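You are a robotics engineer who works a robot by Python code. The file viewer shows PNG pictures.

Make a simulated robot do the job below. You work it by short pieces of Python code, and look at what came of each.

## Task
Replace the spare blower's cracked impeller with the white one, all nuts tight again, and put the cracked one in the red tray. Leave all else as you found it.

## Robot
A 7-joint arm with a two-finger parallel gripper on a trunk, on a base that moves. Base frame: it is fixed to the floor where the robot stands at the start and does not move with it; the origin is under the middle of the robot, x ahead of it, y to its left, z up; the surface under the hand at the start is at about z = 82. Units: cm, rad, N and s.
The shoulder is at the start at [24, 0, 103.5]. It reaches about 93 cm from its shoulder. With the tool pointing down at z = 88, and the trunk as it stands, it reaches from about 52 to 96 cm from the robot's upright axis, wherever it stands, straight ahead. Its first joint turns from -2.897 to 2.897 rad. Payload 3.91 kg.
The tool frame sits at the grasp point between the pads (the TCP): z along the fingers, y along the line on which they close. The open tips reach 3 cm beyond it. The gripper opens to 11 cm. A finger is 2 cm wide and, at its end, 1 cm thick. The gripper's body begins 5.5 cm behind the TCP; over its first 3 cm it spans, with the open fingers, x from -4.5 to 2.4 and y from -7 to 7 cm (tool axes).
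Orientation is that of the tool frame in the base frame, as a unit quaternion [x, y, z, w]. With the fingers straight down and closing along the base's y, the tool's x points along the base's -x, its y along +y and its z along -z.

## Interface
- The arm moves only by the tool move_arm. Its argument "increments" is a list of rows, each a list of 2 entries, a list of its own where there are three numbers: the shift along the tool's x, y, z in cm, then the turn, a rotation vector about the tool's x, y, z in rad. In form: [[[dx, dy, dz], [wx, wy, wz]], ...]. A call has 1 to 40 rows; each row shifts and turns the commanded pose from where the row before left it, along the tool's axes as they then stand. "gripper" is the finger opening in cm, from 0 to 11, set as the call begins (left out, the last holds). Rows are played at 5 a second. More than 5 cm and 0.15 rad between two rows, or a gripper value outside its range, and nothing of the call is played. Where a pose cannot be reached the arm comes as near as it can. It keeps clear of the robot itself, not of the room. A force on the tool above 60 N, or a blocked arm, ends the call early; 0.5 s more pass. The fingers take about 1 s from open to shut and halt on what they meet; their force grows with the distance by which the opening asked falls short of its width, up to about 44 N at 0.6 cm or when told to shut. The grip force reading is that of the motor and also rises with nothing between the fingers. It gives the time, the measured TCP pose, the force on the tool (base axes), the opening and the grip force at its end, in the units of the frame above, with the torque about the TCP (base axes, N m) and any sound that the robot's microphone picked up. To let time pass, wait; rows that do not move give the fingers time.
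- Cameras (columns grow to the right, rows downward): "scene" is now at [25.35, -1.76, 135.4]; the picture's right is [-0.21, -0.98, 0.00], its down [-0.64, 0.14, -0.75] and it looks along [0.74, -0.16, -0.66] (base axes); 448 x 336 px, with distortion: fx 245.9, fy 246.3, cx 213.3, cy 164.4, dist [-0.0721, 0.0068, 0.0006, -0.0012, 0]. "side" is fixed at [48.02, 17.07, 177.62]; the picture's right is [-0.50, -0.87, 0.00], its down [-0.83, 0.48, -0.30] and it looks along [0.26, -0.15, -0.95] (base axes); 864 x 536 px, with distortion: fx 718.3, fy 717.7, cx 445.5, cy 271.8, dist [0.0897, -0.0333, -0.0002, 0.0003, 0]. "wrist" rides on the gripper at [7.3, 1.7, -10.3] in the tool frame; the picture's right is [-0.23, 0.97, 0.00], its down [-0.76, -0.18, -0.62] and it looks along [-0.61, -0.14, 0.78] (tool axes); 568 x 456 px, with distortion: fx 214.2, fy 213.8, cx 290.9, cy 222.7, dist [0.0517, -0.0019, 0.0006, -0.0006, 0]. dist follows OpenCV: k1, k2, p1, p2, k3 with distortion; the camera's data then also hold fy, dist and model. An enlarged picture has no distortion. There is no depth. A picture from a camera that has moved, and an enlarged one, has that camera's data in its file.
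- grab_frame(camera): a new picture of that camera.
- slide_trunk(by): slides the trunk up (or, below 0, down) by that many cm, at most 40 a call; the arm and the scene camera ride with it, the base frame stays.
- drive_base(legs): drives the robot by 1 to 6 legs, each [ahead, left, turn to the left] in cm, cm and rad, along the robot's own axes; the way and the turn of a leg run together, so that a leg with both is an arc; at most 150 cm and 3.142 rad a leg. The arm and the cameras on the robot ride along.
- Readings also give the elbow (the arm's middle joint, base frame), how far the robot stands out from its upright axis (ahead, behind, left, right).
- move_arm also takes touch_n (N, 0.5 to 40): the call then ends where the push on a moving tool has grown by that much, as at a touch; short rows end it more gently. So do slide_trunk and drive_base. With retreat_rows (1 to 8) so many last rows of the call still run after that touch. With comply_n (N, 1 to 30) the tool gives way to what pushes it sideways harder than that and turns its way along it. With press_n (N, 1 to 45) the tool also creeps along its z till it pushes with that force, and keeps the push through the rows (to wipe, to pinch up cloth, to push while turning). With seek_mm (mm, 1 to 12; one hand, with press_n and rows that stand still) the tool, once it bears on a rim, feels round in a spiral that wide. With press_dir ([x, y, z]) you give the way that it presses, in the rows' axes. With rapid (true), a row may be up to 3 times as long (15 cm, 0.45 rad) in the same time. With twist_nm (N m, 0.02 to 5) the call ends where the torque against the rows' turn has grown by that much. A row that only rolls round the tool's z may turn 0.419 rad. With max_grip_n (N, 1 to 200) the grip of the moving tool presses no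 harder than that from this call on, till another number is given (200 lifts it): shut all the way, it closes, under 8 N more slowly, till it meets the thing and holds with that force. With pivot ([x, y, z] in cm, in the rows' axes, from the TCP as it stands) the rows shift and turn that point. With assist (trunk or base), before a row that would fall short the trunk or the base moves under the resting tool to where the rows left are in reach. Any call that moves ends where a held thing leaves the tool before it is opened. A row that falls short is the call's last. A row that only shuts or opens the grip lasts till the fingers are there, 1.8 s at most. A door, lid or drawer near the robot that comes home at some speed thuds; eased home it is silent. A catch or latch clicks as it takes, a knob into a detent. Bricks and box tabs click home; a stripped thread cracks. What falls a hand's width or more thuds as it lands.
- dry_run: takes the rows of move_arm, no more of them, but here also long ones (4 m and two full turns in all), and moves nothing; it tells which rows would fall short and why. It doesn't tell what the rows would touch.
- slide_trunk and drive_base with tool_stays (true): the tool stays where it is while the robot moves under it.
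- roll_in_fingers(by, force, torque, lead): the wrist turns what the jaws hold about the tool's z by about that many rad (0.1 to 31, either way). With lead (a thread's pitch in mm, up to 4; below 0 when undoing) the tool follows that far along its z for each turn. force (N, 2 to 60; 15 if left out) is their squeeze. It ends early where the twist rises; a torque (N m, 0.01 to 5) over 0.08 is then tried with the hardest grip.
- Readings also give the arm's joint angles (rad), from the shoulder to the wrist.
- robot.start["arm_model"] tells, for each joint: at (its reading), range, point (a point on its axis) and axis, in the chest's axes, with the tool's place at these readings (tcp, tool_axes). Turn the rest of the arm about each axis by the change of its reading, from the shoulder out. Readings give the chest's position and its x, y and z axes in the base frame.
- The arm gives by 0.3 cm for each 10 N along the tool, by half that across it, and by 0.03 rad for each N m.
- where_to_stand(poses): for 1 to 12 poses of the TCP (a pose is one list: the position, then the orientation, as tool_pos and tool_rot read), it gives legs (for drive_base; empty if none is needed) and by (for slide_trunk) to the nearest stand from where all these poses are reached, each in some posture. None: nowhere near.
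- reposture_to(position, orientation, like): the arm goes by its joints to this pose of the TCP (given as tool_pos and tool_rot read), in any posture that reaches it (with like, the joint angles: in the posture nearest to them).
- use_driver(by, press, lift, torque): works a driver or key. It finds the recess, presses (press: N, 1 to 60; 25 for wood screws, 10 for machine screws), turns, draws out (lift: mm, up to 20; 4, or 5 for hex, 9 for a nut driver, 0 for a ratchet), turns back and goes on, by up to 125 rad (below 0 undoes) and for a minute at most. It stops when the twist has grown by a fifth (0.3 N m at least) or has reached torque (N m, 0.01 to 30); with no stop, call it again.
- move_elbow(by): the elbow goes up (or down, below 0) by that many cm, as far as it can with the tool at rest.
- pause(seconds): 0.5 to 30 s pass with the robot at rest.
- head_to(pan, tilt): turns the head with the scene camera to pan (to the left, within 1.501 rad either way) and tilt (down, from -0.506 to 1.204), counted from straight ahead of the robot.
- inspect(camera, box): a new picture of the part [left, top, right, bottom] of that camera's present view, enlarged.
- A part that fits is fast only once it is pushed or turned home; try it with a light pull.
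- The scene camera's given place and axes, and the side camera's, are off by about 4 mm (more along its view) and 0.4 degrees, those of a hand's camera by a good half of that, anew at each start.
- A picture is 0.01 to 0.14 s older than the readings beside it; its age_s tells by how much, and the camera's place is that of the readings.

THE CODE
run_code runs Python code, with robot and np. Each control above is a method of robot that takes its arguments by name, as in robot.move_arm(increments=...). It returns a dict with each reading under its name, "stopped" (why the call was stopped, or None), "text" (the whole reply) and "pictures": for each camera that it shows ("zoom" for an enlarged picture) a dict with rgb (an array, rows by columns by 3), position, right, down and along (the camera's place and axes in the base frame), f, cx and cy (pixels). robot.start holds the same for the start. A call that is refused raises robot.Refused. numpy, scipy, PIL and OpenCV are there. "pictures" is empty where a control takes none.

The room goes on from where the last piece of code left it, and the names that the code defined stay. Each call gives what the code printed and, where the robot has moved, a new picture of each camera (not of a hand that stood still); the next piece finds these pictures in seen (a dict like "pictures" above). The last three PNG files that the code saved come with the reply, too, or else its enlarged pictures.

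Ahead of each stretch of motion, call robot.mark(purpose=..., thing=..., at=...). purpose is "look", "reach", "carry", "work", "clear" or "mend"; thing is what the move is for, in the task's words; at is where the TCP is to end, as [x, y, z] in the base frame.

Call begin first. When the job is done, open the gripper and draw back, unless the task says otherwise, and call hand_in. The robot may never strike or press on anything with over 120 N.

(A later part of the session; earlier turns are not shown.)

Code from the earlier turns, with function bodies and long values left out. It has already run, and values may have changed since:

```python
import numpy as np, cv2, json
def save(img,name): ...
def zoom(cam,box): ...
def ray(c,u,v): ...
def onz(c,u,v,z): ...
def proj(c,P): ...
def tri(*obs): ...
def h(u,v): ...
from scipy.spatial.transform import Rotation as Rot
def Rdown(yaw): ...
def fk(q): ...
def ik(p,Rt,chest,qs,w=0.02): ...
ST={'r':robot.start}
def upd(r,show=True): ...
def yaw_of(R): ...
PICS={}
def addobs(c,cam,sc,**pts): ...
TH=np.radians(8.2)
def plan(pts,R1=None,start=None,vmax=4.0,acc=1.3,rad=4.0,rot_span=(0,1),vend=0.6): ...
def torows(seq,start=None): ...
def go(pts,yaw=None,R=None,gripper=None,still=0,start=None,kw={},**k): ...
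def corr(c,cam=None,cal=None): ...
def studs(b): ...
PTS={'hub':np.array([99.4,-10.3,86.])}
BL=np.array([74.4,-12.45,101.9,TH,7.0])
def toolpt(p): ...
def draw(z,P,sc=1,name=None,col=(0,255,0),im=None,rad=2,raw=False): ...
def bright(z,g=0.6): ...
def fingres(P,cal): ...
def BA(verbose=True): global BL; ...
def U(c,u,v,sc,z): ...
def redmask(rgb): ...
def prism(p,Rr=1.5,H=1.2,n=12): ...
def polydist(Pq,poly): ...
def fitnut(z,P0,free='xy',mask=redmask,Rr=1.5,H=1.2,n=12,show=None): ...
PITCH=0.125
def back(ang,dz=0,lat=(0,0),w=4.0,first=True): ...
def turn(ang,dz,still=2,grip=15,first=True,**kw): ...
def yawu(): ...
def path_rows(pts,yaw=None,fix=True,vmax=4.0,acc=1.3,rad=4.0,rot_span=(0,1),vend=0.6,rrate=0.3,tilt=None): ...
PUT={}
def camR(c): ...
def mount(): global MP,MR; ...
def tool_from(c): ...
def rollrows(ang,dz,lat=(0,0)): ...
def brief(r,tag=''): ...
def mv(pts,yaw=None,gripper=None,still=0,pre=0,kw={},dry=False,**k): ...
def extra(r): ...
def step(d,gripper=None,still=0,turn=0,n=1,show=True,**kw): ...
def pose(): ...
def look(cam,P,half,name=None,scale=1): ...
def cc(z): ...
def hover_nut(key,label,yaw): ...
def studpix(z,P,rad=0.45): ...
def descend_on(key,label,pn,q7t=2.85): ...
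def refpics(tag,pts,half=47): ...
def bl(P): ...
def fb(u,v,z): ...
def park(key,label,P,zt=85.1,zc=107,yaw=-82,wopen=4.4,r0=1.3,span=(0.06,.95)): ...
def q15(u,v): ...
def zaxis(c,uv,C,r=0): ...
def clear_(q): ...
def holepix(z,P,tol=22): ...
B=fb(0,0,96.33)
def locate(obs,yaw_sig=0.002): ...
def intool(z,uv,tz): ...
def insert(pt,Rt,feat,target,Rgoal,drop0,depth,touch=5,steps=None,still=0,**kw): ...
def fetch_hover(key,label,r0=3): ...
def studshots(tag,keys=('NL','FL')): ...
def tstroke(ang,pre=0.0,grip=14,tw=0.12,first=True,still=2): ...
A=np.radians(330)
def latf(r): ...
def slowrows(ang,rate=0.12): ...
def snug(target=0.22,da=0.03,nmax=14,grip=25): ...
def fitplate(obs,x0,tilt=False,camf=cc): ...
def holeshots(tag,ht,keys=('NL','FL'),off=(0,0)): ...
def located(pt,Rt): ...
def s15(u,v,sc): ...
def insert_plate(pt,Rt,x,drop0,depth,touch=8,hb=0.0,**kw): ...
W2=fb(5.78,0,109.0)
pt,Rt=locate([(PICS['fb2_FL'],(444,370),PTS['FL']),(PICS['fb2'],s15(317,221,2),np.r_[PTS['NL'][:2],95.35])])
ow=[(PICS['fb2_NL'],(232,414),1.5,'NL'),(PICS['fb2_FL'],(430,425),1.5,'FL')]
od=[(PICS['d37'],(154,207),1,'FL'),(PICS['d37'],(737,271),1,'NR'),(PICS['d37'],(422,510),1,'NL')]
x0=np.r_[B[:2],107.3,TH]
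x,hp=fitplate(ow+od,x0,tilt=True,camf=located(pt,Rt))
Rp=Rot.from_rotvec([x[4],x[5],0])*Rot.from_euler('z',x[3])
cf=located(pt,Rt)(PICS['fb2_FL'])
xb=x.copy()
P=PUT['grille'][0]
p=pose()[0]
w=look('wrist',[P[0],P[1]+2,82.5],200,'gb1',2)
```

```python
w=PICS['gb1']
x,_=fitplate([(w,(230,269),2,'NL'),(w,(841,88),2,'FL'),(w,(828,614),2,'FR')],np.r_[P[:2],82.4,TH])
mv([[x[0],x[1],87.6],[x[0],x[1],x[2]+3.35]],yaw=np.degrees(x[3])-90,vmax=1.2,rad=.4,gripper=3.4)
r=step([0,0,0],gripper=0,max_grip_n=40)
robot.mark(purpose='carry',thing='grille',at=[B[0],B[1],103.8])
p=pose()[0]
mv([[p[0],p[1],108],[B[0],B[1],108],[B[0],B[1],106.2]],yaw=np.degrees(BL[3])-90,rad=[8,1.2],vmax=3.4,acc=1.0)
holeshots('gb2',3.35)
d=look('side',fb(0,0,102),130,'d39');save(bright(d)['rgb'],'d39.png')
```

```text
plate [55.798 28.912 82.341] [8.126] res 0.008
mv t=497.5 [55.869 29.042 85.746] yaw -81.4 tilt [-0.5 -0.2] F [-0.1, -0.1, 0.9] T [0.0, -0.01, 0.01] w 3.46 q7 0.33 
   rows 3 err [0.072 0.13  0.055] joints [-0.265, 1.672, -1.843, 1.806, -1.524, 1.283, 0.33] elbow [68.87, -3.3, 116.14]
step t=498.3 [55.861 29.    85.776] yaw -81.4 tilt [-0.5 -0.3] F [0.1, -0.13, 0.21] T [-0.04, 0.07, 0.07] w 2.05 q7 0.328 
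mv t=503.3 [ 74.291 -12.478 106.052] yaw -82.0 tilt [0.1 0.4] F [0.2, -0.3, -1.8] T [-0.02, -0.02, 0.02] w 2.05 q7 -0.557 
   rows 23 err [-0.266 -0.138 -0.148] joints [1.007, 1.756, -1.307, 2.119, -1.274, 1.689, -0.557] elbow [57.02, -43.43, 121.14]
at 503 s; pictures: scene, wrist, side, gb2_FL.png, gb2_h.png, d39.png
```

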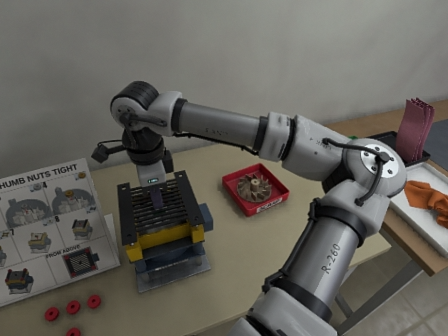

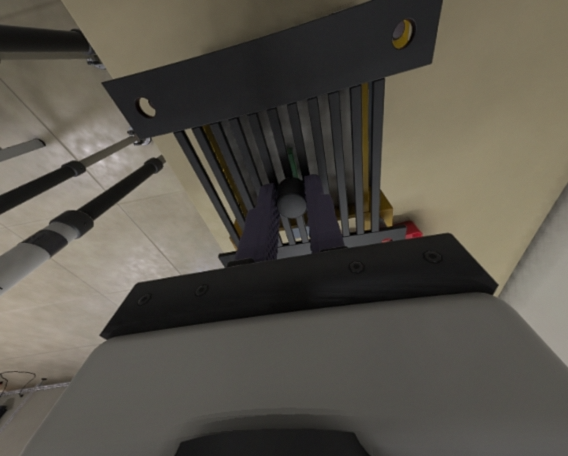

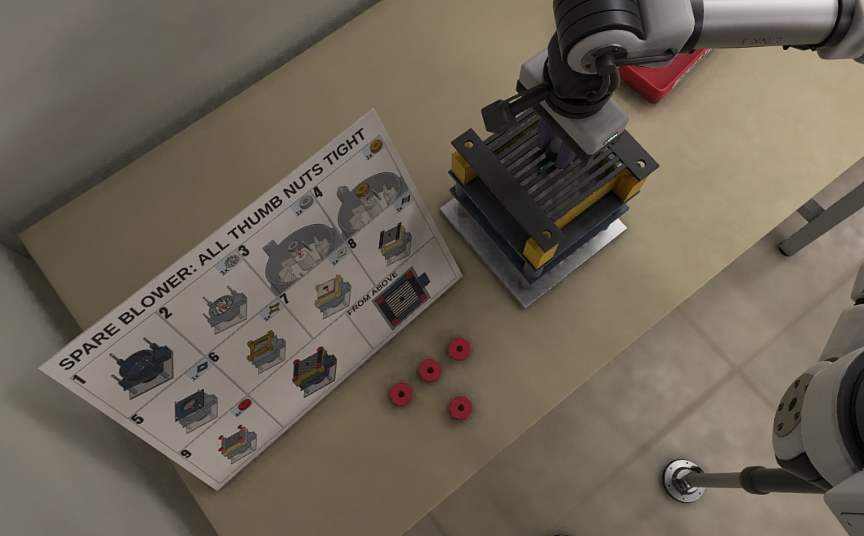

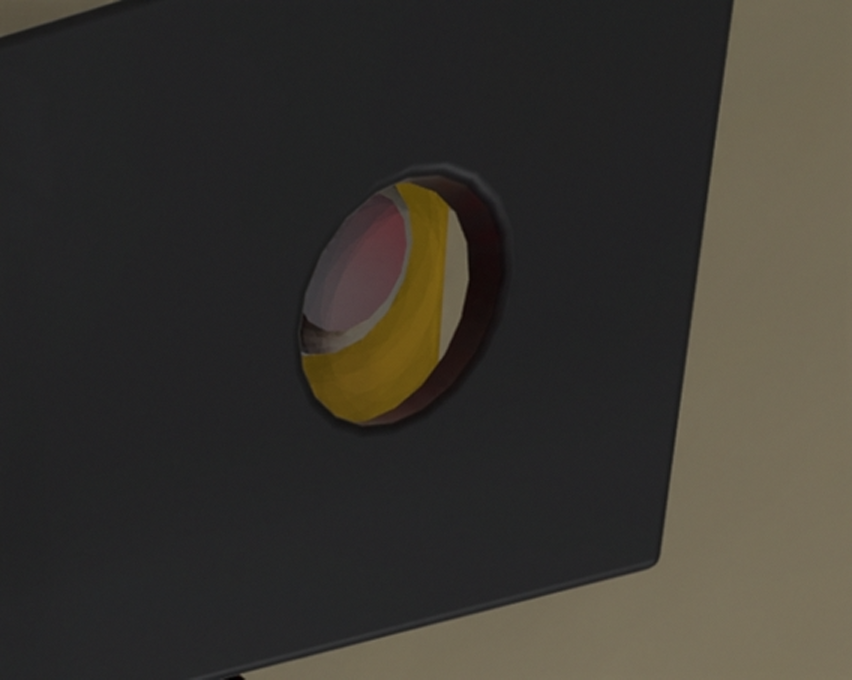

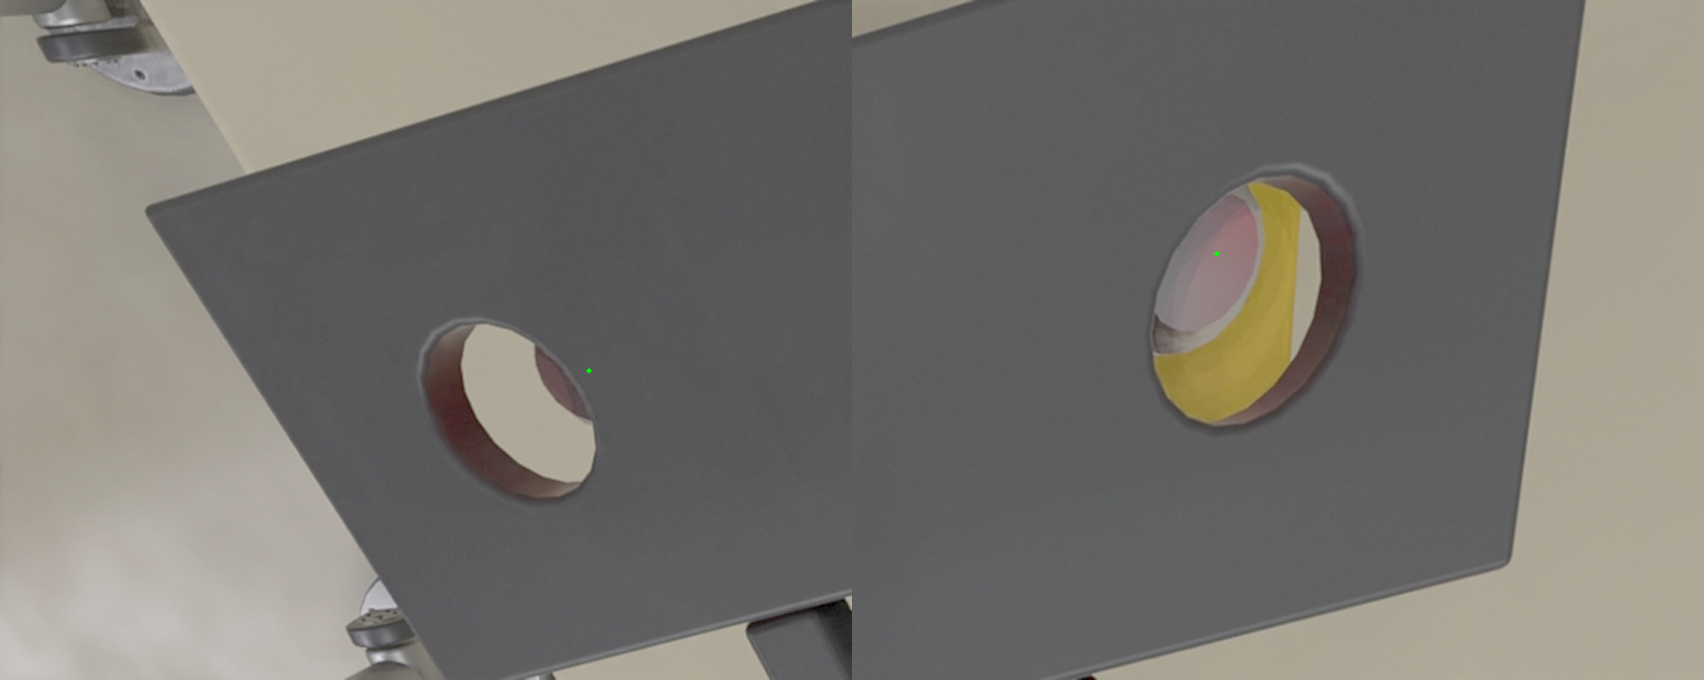

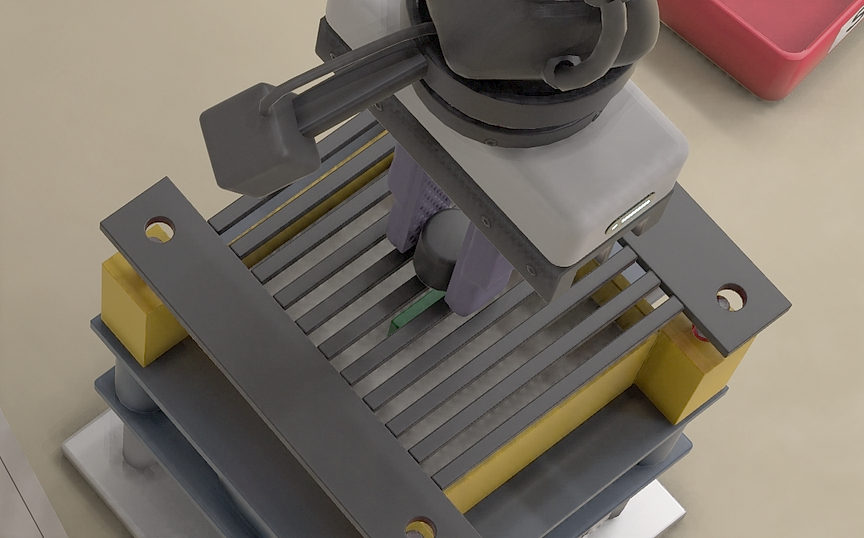

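```python
pt,Rt=locate([(PICS['gb2_NL'],(582,375),PTS['NL']),(PICS['gb2_FL'],(352,264),PTS['FL'])])
ow=[(PICS['gb2_NL'],(508,410),1.5,'NL'),(PICS['gb2_FL'],(402,300),1.5,'FL')]
od=[(PICS['d39'],(160,229.5),1,'FL'),(PICS['d39'],(731,297),1,'NR'),(PICS['d39'],(421,531),1,'NL')]
x0=np.r_[B[:2],102.7,TH]
print(pt,BL[:2],np.degrees(BL[3]))
xa,_=fitplate(ow,x0,camf=located(pt,Rt));xs,_=fitplate(od,x0,camf=located(pt,Rt))
x,hp=fitplate(ow+od,x0,tilt=True,camf=located(pt,Rt))
for k in hp:print(k,hp[k]-PTS[k])
if np.linalg.norm(xa[:2]-x[:2])<.1 and min(hp[k][2] for k in hp)>102.4:
    robot.mark(purpose='work',thing='grille: set it on the studs',at=[B[0],B[1],103.8])
    r=insert_plate(pt,Rt,x,0.05,x[2]-100.4+.35,touch=7)
    w=look('wrist',toolpt([3,0,3]),250,'gb3',2)
    d=look('side',fb(0,0,100),130,'d40');save(bright(d)['rgb'],'d40.png')
```

```text
locate: shift [0.065 0.033 0.003] rot [ 0.001 -0.001  0.05 ] res [ 0.001  0.004 -0.001 -0.004]
[ 74.347 -12.413 106.068] [ 74.557 -12.34 ] 8.284667647755779
   plate [ 74.438 -12.462 102.791] [7.671] res 0.0
   plate [ 74.455 -12.529 102.68 ] [7.619] res 0.046
   plate [ 74.414 -12.474 102.808] [ 7.781  0.297 -0.644] res 0.033
FL [-0.076 -0.189  1.022]
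NL [-0.088 -0.067  0.856]
NR [-0.21  -0.08   0.806]
FR [-0.198 -0.203  0.971]
insert t=506.5 [ 74.44  -12.198 103.653] yaw -81.4 tilt [-0.4  0.1] F [0.1, 0.2, 0.7] T [0.09, 0.15, 0.03] w 2.05 q7 -0.557 stopped in row 12: the force on the tool changed by as much as was asked; the commanded pose now lies on the row's line, as far along as the tool got
   of 12 rows
at 506 s; pictures: scene, wrist, side, gb3.png, d40.png
```

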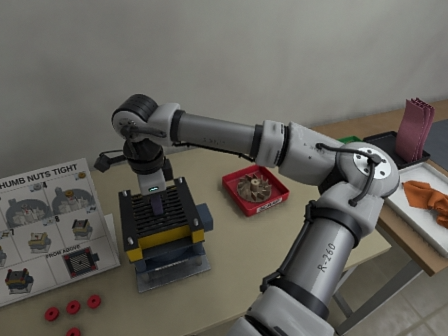

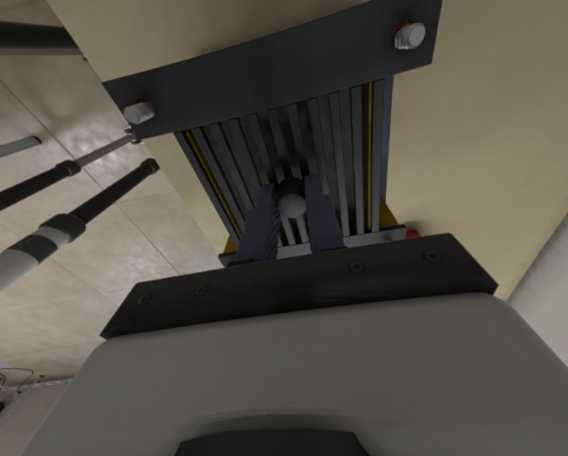

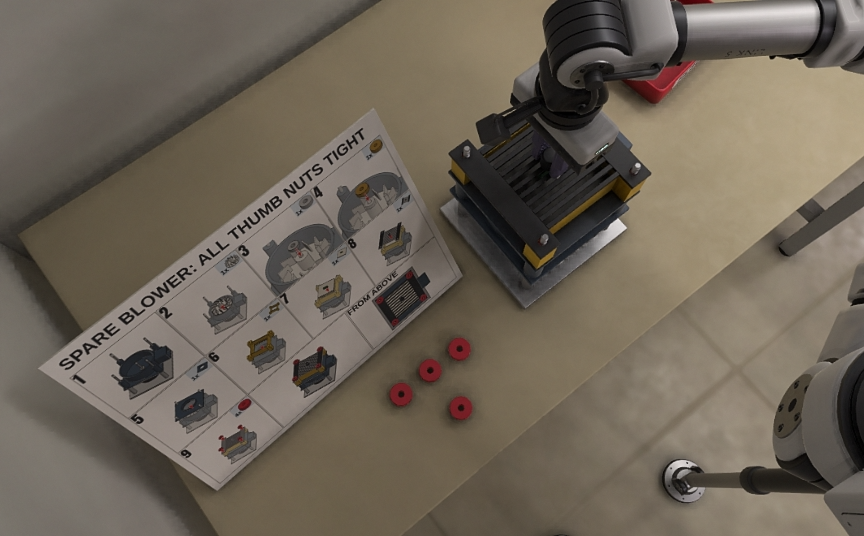

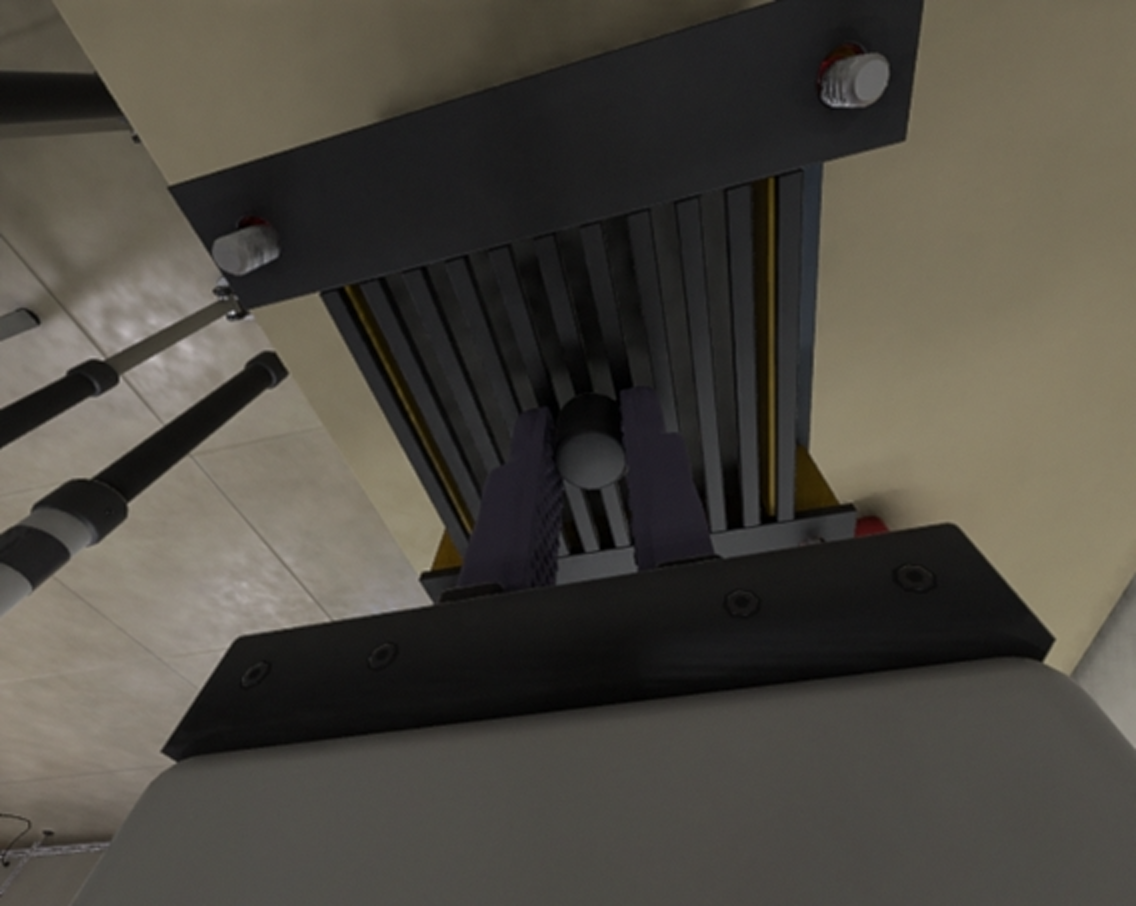

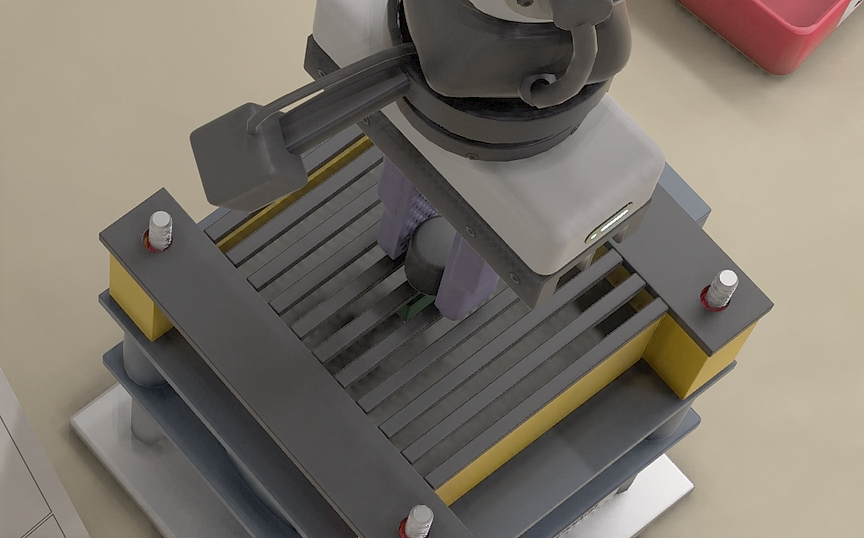

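```python
robot.mark(purpose='clear',thing='grille',at=[B[0],B[1],108])
step([0,0,0],gripper=4.0)
LAB={'NL':'near-left red thumb nut','FL':'far-left red thumb nut','FR':'far-right red thumb nut','NR':'near-right red thumb nut'}
YS={'NL':66,'FL':50,'FR':35,'NR':42}
def nutcentre(w,P):
    best=None
    p,e=fitnut(w,np.array(P,float),'xy',H=1.12);return p,e
def get_nut(key):
    P=PUT[key][0];p=pose()[0]
    robot.mark(purpose='reach',thing=LAB[key],at=list(P))
    mv([[p[0],p[1],108],[P[0],P[1],107.5],[P[0],P[1],87.6]],yaw=-82,rad=[2,8],rot_span=(0.04,.97),gripper=4.3)
    w=look('wrist',[P[0],P[1],83.15],55,'fh_'+key,1.5)
    n,e=nutcentre(w,[P[0],P[1],83.15]);draw(bright(w),np.r_[prism(n,H=1.12),[n[:3]]],1.5,'fh_'+key)
    G=n[:3]+(w['tp_avg']-w['tp'])*[1,1,0];print('   nut',G,e,'put',P)
    assert np.linalg.norm(G[:2]-P[:2])<.45
    mv([[G[0],G[1],86.6],[G[0],G[1],85.2]],vmax=1.0,rad=.4,gripper=4.0)
    step([0,0,0],gripper=0,max_grip_n=15)
    zg=pose()[0][2];F=PTS[key]
    robot.mark(purpose='carry',thing=LAB[key],at=[F[0],F[1],104.1])
    p=pose()[0]
    mv([[p[0],p[1],108.8],[F[0],F[1],108.5]],yaw=YS[key],rad=[7],rot_span=(0.03,.97))
    w=look('wrist',toolpt([0,0,4.2]),55,'on_'+key,1.5)
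    draw(bright(w),[F,toolpt([0,0,zg-83.15])],1.5,'on_'+key)
    print('   pred stud',(proj(corr(w),F)[0]+.5)*1.5-.5,'zg',zg);ST['zg']=zg
get_nut('NL')
```

```text
step t=507.2 [ 74.441 -12.197 103.652] yaw -81.4 tilt [-0.4  0.1] F [0.0, -0.02, 0.34] T [0.02, 0.01, 0.02] w 4.05 q7 -0.557 
mv t=510.6 [63.467  6.023 87.53 ] yaw -82.0 tilt [-0.  -0.1] F [-0.3, 0.4, 0.0] T [-0.02, -0.02, 0.0] w 4.35 q7 0.115 
   rows 14 err [ 0.067 -0.127 -0.07 ] joints [0.452, 1.716, -1.812, 2.288, -1.618, 1.295, 0.115] elbow [68.56, -28.13, 118.0]
   nut [63.401  6.11  83.15 ] 0.5388366932069983 put [63.4   6.15 85.07]
mv t=511.6 [63.396  6.184 85.2  ] yaw -82.1 tilt [-0.1 -0.1] F [0.2, 0.6, -1.2] T [-0.01, -0.04, -0.02] w 4.04 q7 0.129 
   rows 3 err [-0.005  0.074  0.   ] joints [0.433, 1.684, -1.868, 2.272, -1.676, 1.272, 0.129] elbow [68.91, -27.82, 116.91]
step t=513.0 [63.39   6.175 85.209] yaw -82.1 tilt [-0.1 -0.1] F [0.06, -0.13, 0.18] T [0.04, -0.04, -0.02] w 2.92 q7 0.129 
mv t=517.7 [ 66.571  -6.582 108.529] yaw 66.2 tilt [0.1 0.1] F [0.1, -0.2, -0.8] T [-0.02, 0.02, -0.01] w 2.92 q7 -2.808 
   rows 21 err [-0.048 -0.162  0.029] joints [0.873, 1.7, -1.147, 2.292, -1.185, 1.792, -2.808] elbow [60.42, -40.84, 119.58]
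   pred stud [440.082 272.008] zg 85.2093633380008
at 518 s; pictures: scene, wrist, side, fh_NL.png, on_NL.png
```

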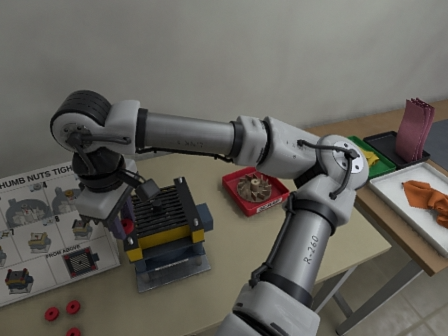

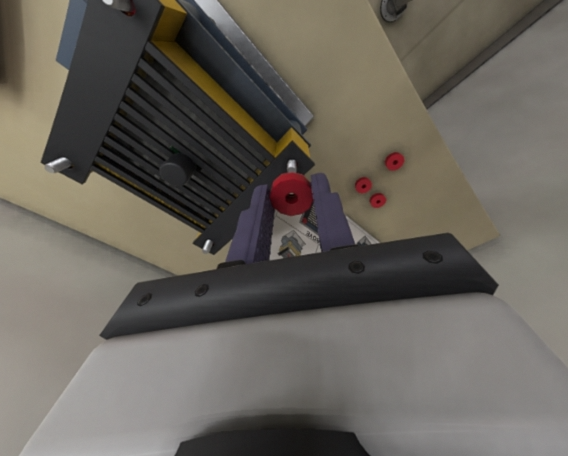

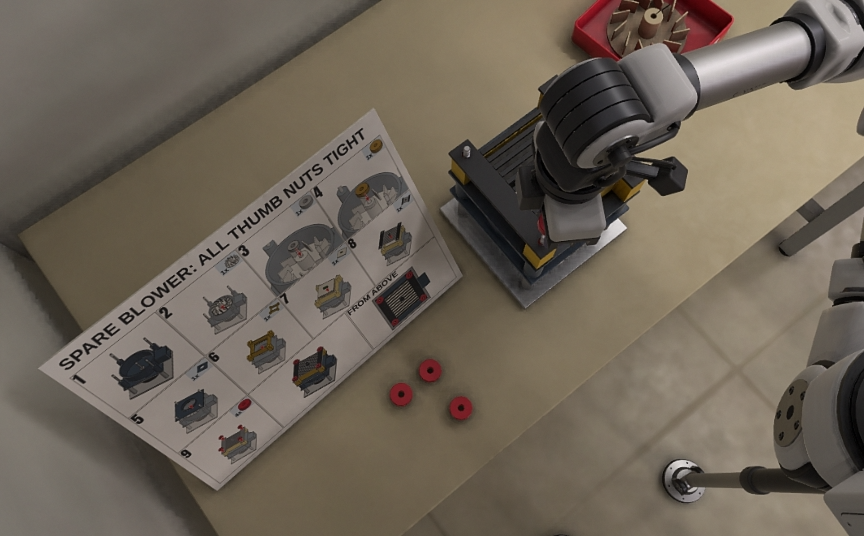

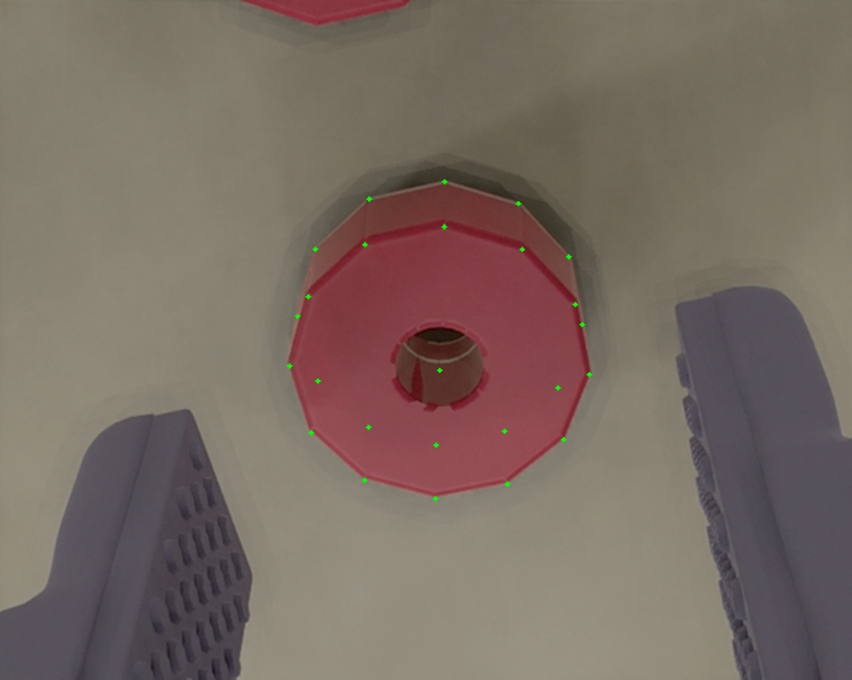

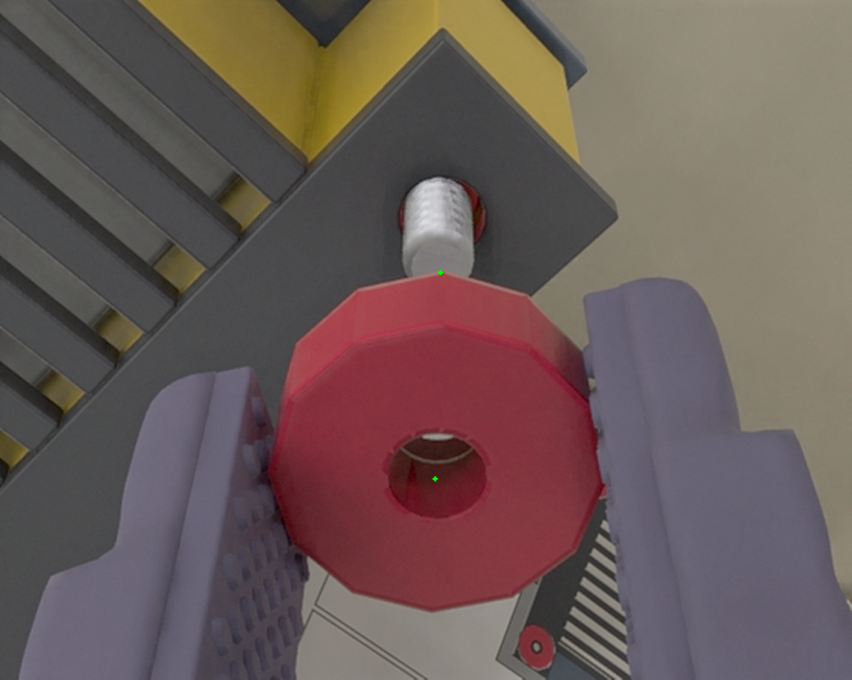

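```python
def seat_nut(key,stud_uv,hole_uv):
    w=PICS['on_'+key]
    pt,Rt=locate([(w,stud_uv,PTS[key])]);pt[2]=.5*(pt[2]+pose()[0][2])
    c=located(pt,Rt)(w);tgt=U(c,*stud_uv,1.5,BL[2])
    hole=intool(w,hole_uv,ST['zg']-83.15);top=pt+Rt.apply(hole);print('   hole',hole,'top',top,'stud',tgt)
    robot.mark(purpose='work',thing=LAB[key]+': screw it on',at=[tgt[0],tgt[1],103.65])
    y=yawu()+np.degrees(2.86+ST['r']['joint angles'][6]);y=yawu()+np.clip(y-yawu(),-7,7)
    Rg=Rdown(np.radians(y));feat=hole+[0,0,1.2];f0=pt+Rt.apply(feat)
    goal=np.r_[tgt[:2],f0[2]-.5]-Rg.apply(feat);zs=[goal[2]];zend=102.04+hole[2]-.35
    while zs[-1]>zend+1e-6:
        bot=zs[-1]-feat[2];zs.append(max(zend,zs[-1]-(.5 if bot>102.6 else .25)))
    rows=torows([(np.r_[goal[:2],z],Rg) for z in zs],(pt,Rt))
    r=brief(robot.move_arm(increments=rows,touch_n=5),'seat');extra(r);print('   of',len(rows),'nut top z',pose()[0][2]-hole[2])
    return pose()[0][2]-hole[2]
def finish(target=0.22):
    log=[ST['r']['torque'][2]]
    for k in range(12):
        Tq=log[-1]
        if Tq>=target:break
        if ST['r']['joint angles'][6]>2.9:print('   out of range',log);return False
        da=float(np.clip((target+.02-Tq)/0.75,0.04,0.2));n=2 if da>.1 else 1
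        r=robot.move_arm(increments=[[[0,0,float(PITCH*da/n/2/np.pi)],[0,0,da/n]]]*n,gripper=0,max_grip_n=25);ST['r']=r;extra(r)
        log.append(r['torque'][2])
        if r['stopped']:print(r['stopped']);break
    print('   torque',log,'yaw',round(yawu(),1),'q7',ST['r']['joint angles'][6],'F',ST['r']['wrist_force'],'z',pose()[0][2]);return log[-1]>=target
def screw(key):
    r=tstroke(A,pre=0.1,first=False,tw=.15)
    if r['stopped'] or r['mean force'][2]>6.5:return 'check'
    for k in range(2):
        back(-A,-0.08 if k==0 else 0,lat=latf(r));r=tstroke(A,tw=.15)
        if r['stopped']:return 'check'
    back(-A,0,lat=latf(r));r=tstroke(np.radians(268),tw=.15,still=0)
    return finish()
zt=seat_nut('NL',(438,273),(437,474))
if zt<102.25: print(screw('NL'))
w=look('wrist',toolpt([0,0,2.0]),50,'done_NL',1.5)
```

```text
locate: shift [-0.024  0.006 -0.004] rot [0.    0.001 0.   ] res [ 0. -0.]
   hole [0.008 0.025 2.059] top [ 66.496  -6.611 106.482] stud [ 66.616  -6.424 101.894]
seat t=520.1 [ 66.635  -6.465 105.11 ] yaw 69.0 tilt [-0.1  0.1] F [-2.6, -0.8, -1.3] T [-0.02, 0.07, -0.01] w 2.92 q7 -2.85 stopped in row 10: the force on the tool changed by as much as was asked; the commanded pose now lies on the row's line, as far along as the tool got
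   of 14 nut top z 103.05060245930736
at 520 s; pictures: scene, wrist, side, done_NL.png
```

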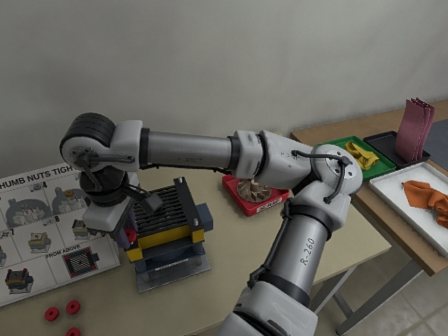

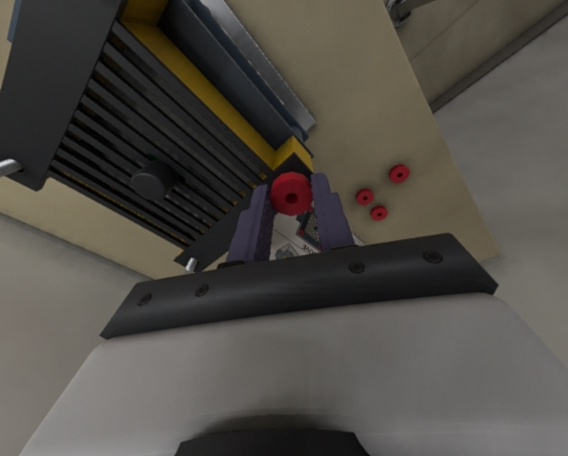

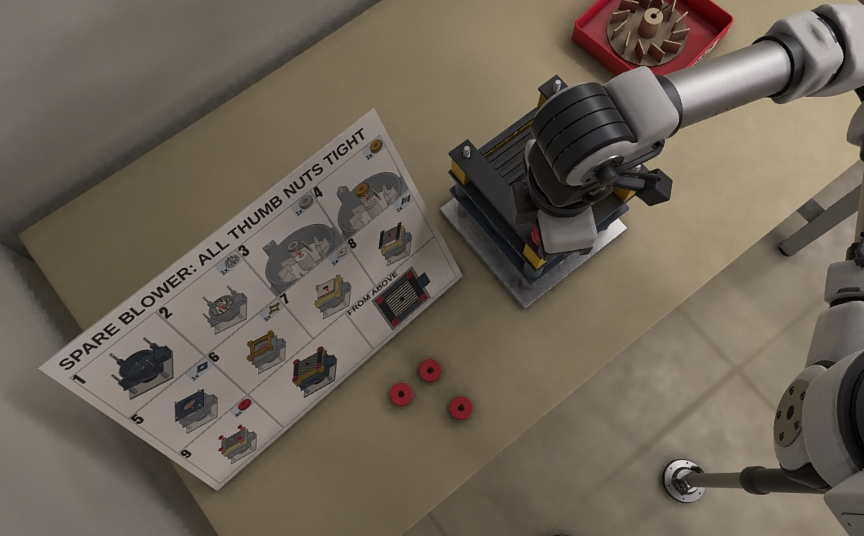

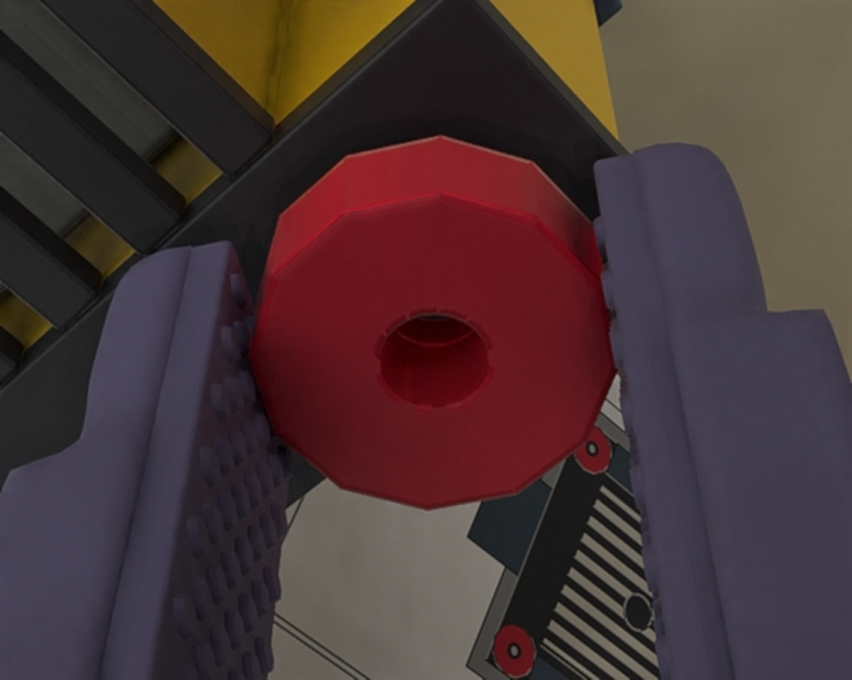

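```python
studshots('nl3',('FL','FR'))
s=look('scene',PTS['NL']+[0,0,.5],37,'s41',2);draw(bright(s),[PTS['NL']+[0,0,1.16]],2,'s41')
```

```text
FL pred [454.091 345.653]
    FR pred [-43.073 398.757]
at 520 s; pictures: nl3_FR.png, nl3_studs.png, s41.png
```

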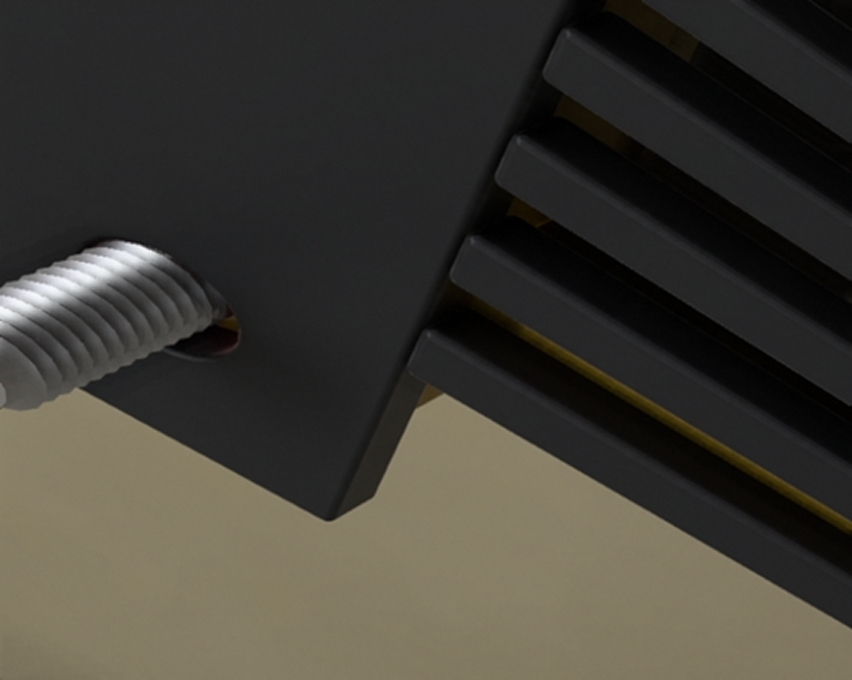

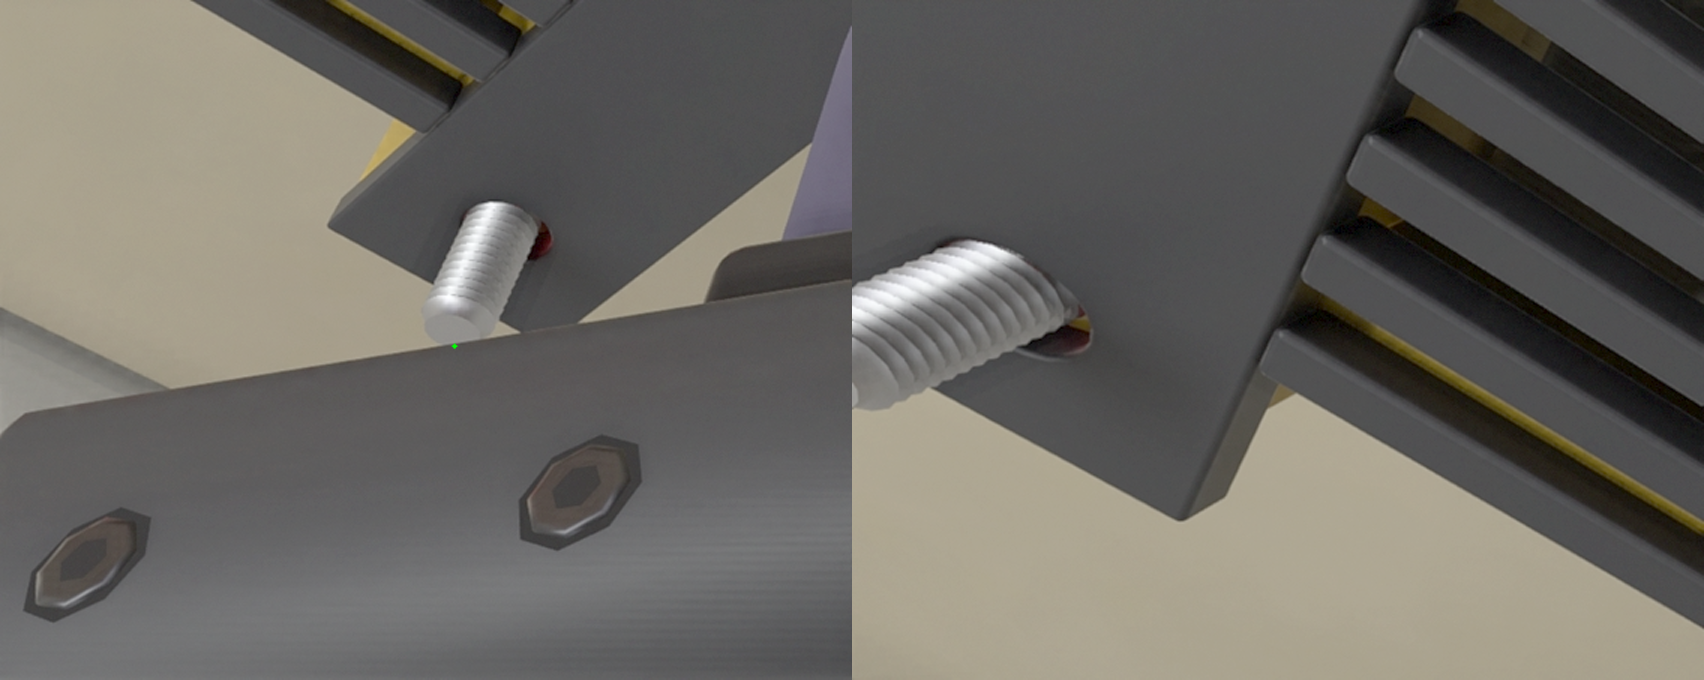

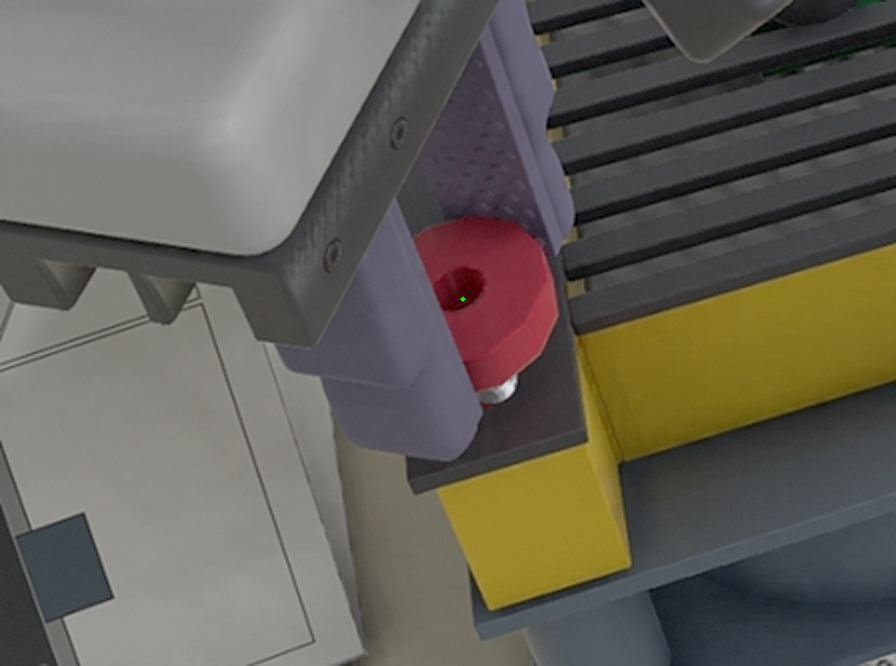

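```python
step([-0.11,-0.04,0])
r=step([0,0,-1.4],n=6,touch_n=6)
zt=pose()[0][2]-(ST['zg']-83.15);print('nut top',zt)
if zt<102.25: print(screw('NL'))
w=look('wrist',toolpt([0,0,2.0]),50,'done_NL',1.5)
```

```text
step t=520.7 [ 66.575  -6.351 105.159] yaw 69.0 tilt [0.1 0.1] F [0.3, 1.0, -0.2] T [-0.01, 0.03, 0.0] w 2.92 q7 -2.847 
step t=522.6 [ 66.602  -6.384 104.181] yaw 69.1 tilt [0.1 0. ] F [1.1, 0.5, 0.0] T [0.01, -0.01, 0.0] w 2.92 q7 -2.848 stopped in row 6: the force on the tool changed by as much as was asked; the commanded pose now lies on the row's line, as far along as the tool got
nut top 102.12135595642962
 TIGHT t=526.4 [ 66.623  -6.412 104.046] yaw -261.2 tilt [-0.1 -0.4] F [-2.32, -2.48, 3.12] T [-0.05, 0.02, 0.03] w 2.92 q7 2.8 
 back t=530.9 [ 66.555  -6.515 104.091] yaw 69.2 tilt [0.1 0.2] F [-0.1, 0.1, 0.4] T [-0.03, 0.0, 0.0] w 4.04 q7 -2.857 
 TIGHT t=536.1 [ 66.572  -6.469 103.911] yaw -260.9 tilt [ 0.2 -0.2] F [-0.35, -2.09, 0.59] T [-0.07, 0.0, -0.03] w 2.8 q7 2.808 
 back t=540.4 [ 66.544  -6.542 103.964] yaw 69.1 tilt [0.1 0.1] F [-0.2, 0.1, 0.3] T [0.0, 0.0, -0.03] w 4.0 q7 -2.854 
 TIGHT t=545.4 [ 66.649  -6.432 103.818] yaw -261.1 tilt [-0.  -0.3] F [0.46, 0.06, 0.03] T [0.03, -0.05, -0.04] w 2.74 q7 2.794 
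 back t=549.7 [ 66.74   -6.449 103.876] yaw 69.3 tilt [0.  0.1] F [-0.2, 0.0, -0.4] T [-0.03, 0.03, 0.0] w 4.04 q7 -2.848 
 TIGHT t=553.9 [ 66.562  -6.423 103.724] yaw -198.8 tilt [-0.3 -0.2] F [-1.7, -3.2, 0.5] T [0.0, 0.01, 0.04] w 2.92 q7 1.742 
   torque [0.04, 0.01, 0.1, 0.12, 0.3] yaw -240.9 q7 2.471 F [-2.1, 0.6, 0.1] z 103.75358278770804
True
at 557 s; pictures: scene, wrist, side, done_NL.png
```

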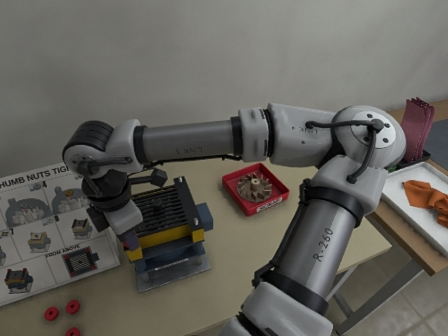

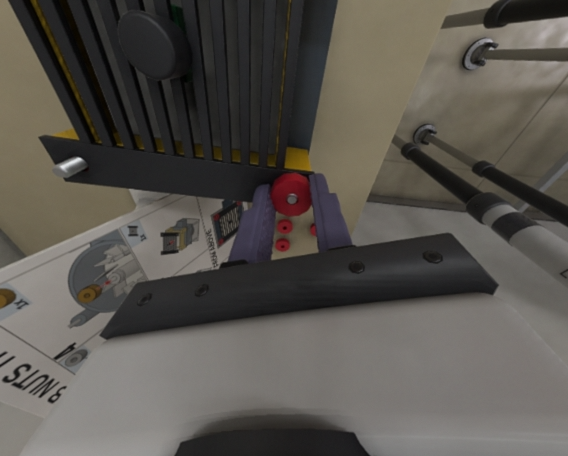

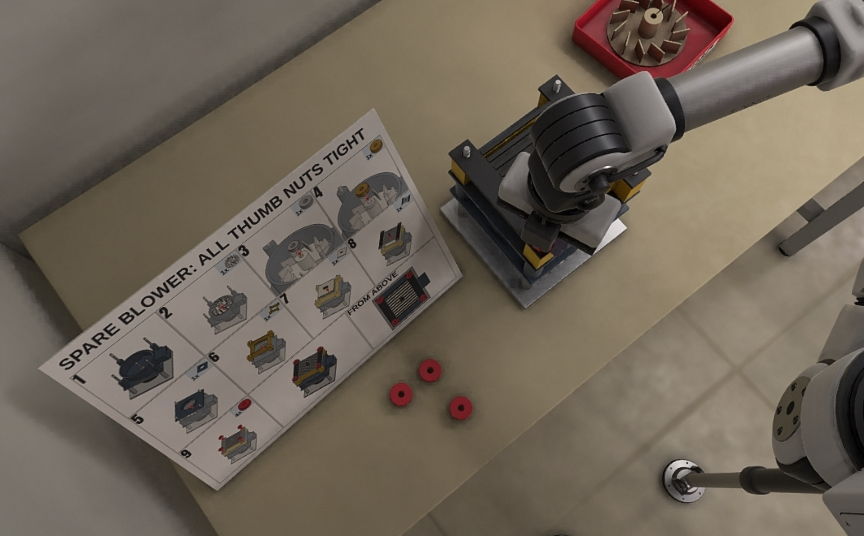

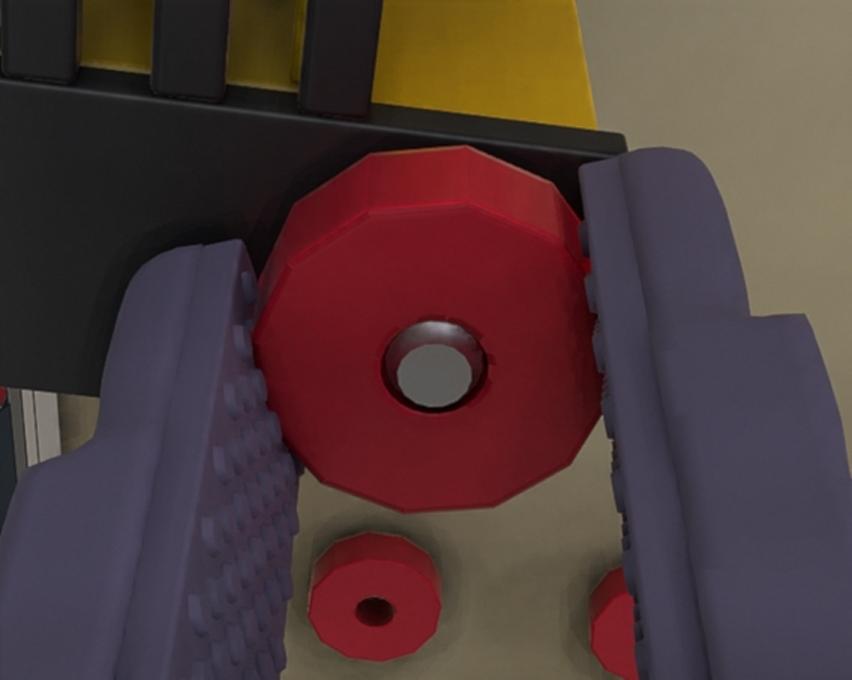

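```python
def let_go(key):
    p=pose()[0];robot.mark(purpose='clear',thing=LAB[key],at=[p[0],p[1],108]);step([0,0,0],gripper=4.3)
let_go('NL')
YS.update(FR=36,FL=54,NR=45)
get_nut('FR')
```

```text
step t=558.2 [ 66.714  -6.437 103.88 ] yaw -241.5 tilt [ 0.3 -0.3] F [-1.4, 0.35, -0.8] T [0.01, 0.04, 0.01] w 4.29 q7 2.482 
mv t=563.2 [62.014 16.047 87.543] yaw -82.0 tilt [-0.2 -0. ] F [0.6, -0.2, -0.5] T [0.02, -0.01, -0.03] w 4.29 q7 0.215 
   rows 23 err [-0.059  0.092 -0.057] joints [0.175, 1.557, -1.71, 2.094, -1.651, 1.457, 0.215] elbow [71.08, -18.76, 112.4]
   nut [62.087 15.76  83.15 ] 0.5702644859269501 put [62.073 15.954 85.376]
mv t=564.4 [62.078 15.821 85.071] yaw -82.0 tilt [-0.2  0.2] F [0.4, 0.5, 0.3] T [0.0, 0.01, -0.01] w 3.97 q7 0.211 
   rows 3 err [-0.009  0.061 -0.129] joints [0.18, 1.529, -1.761, 2.089, -1.703, 1.422, 0.211] elbow [71.01, -18.99, 111.29]
step t=566.0 [62.083 15.821 85.071] yaw -82.0 tilt [-0.2  0.2] F [-0.09, -0.07, 0.09] T [-0.02, -0.02, 0.0] w 2.87 q7 0.211 
mv t=570.3 [ 82.162 -18.354 108.689] yaw 35.7 tilt [0.4 0.1] F [0.8, -0.7, -0.5] T [0.01, -0.02, 0.04] w 2.87 q7 -2.876 
   rows 19 err [-0.333 -0.094  0.189] joints [0.99, 1.756, -1.307, 1.829, -1.323, 1.768, -2.876] elbow [57.16, -43.32, 121.26]
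   pred stud [432.21  278.468] zg 85.0707475201485
at 570 s; pictures: scene, wrist, side, fh_FR.png, on_FR.png
```

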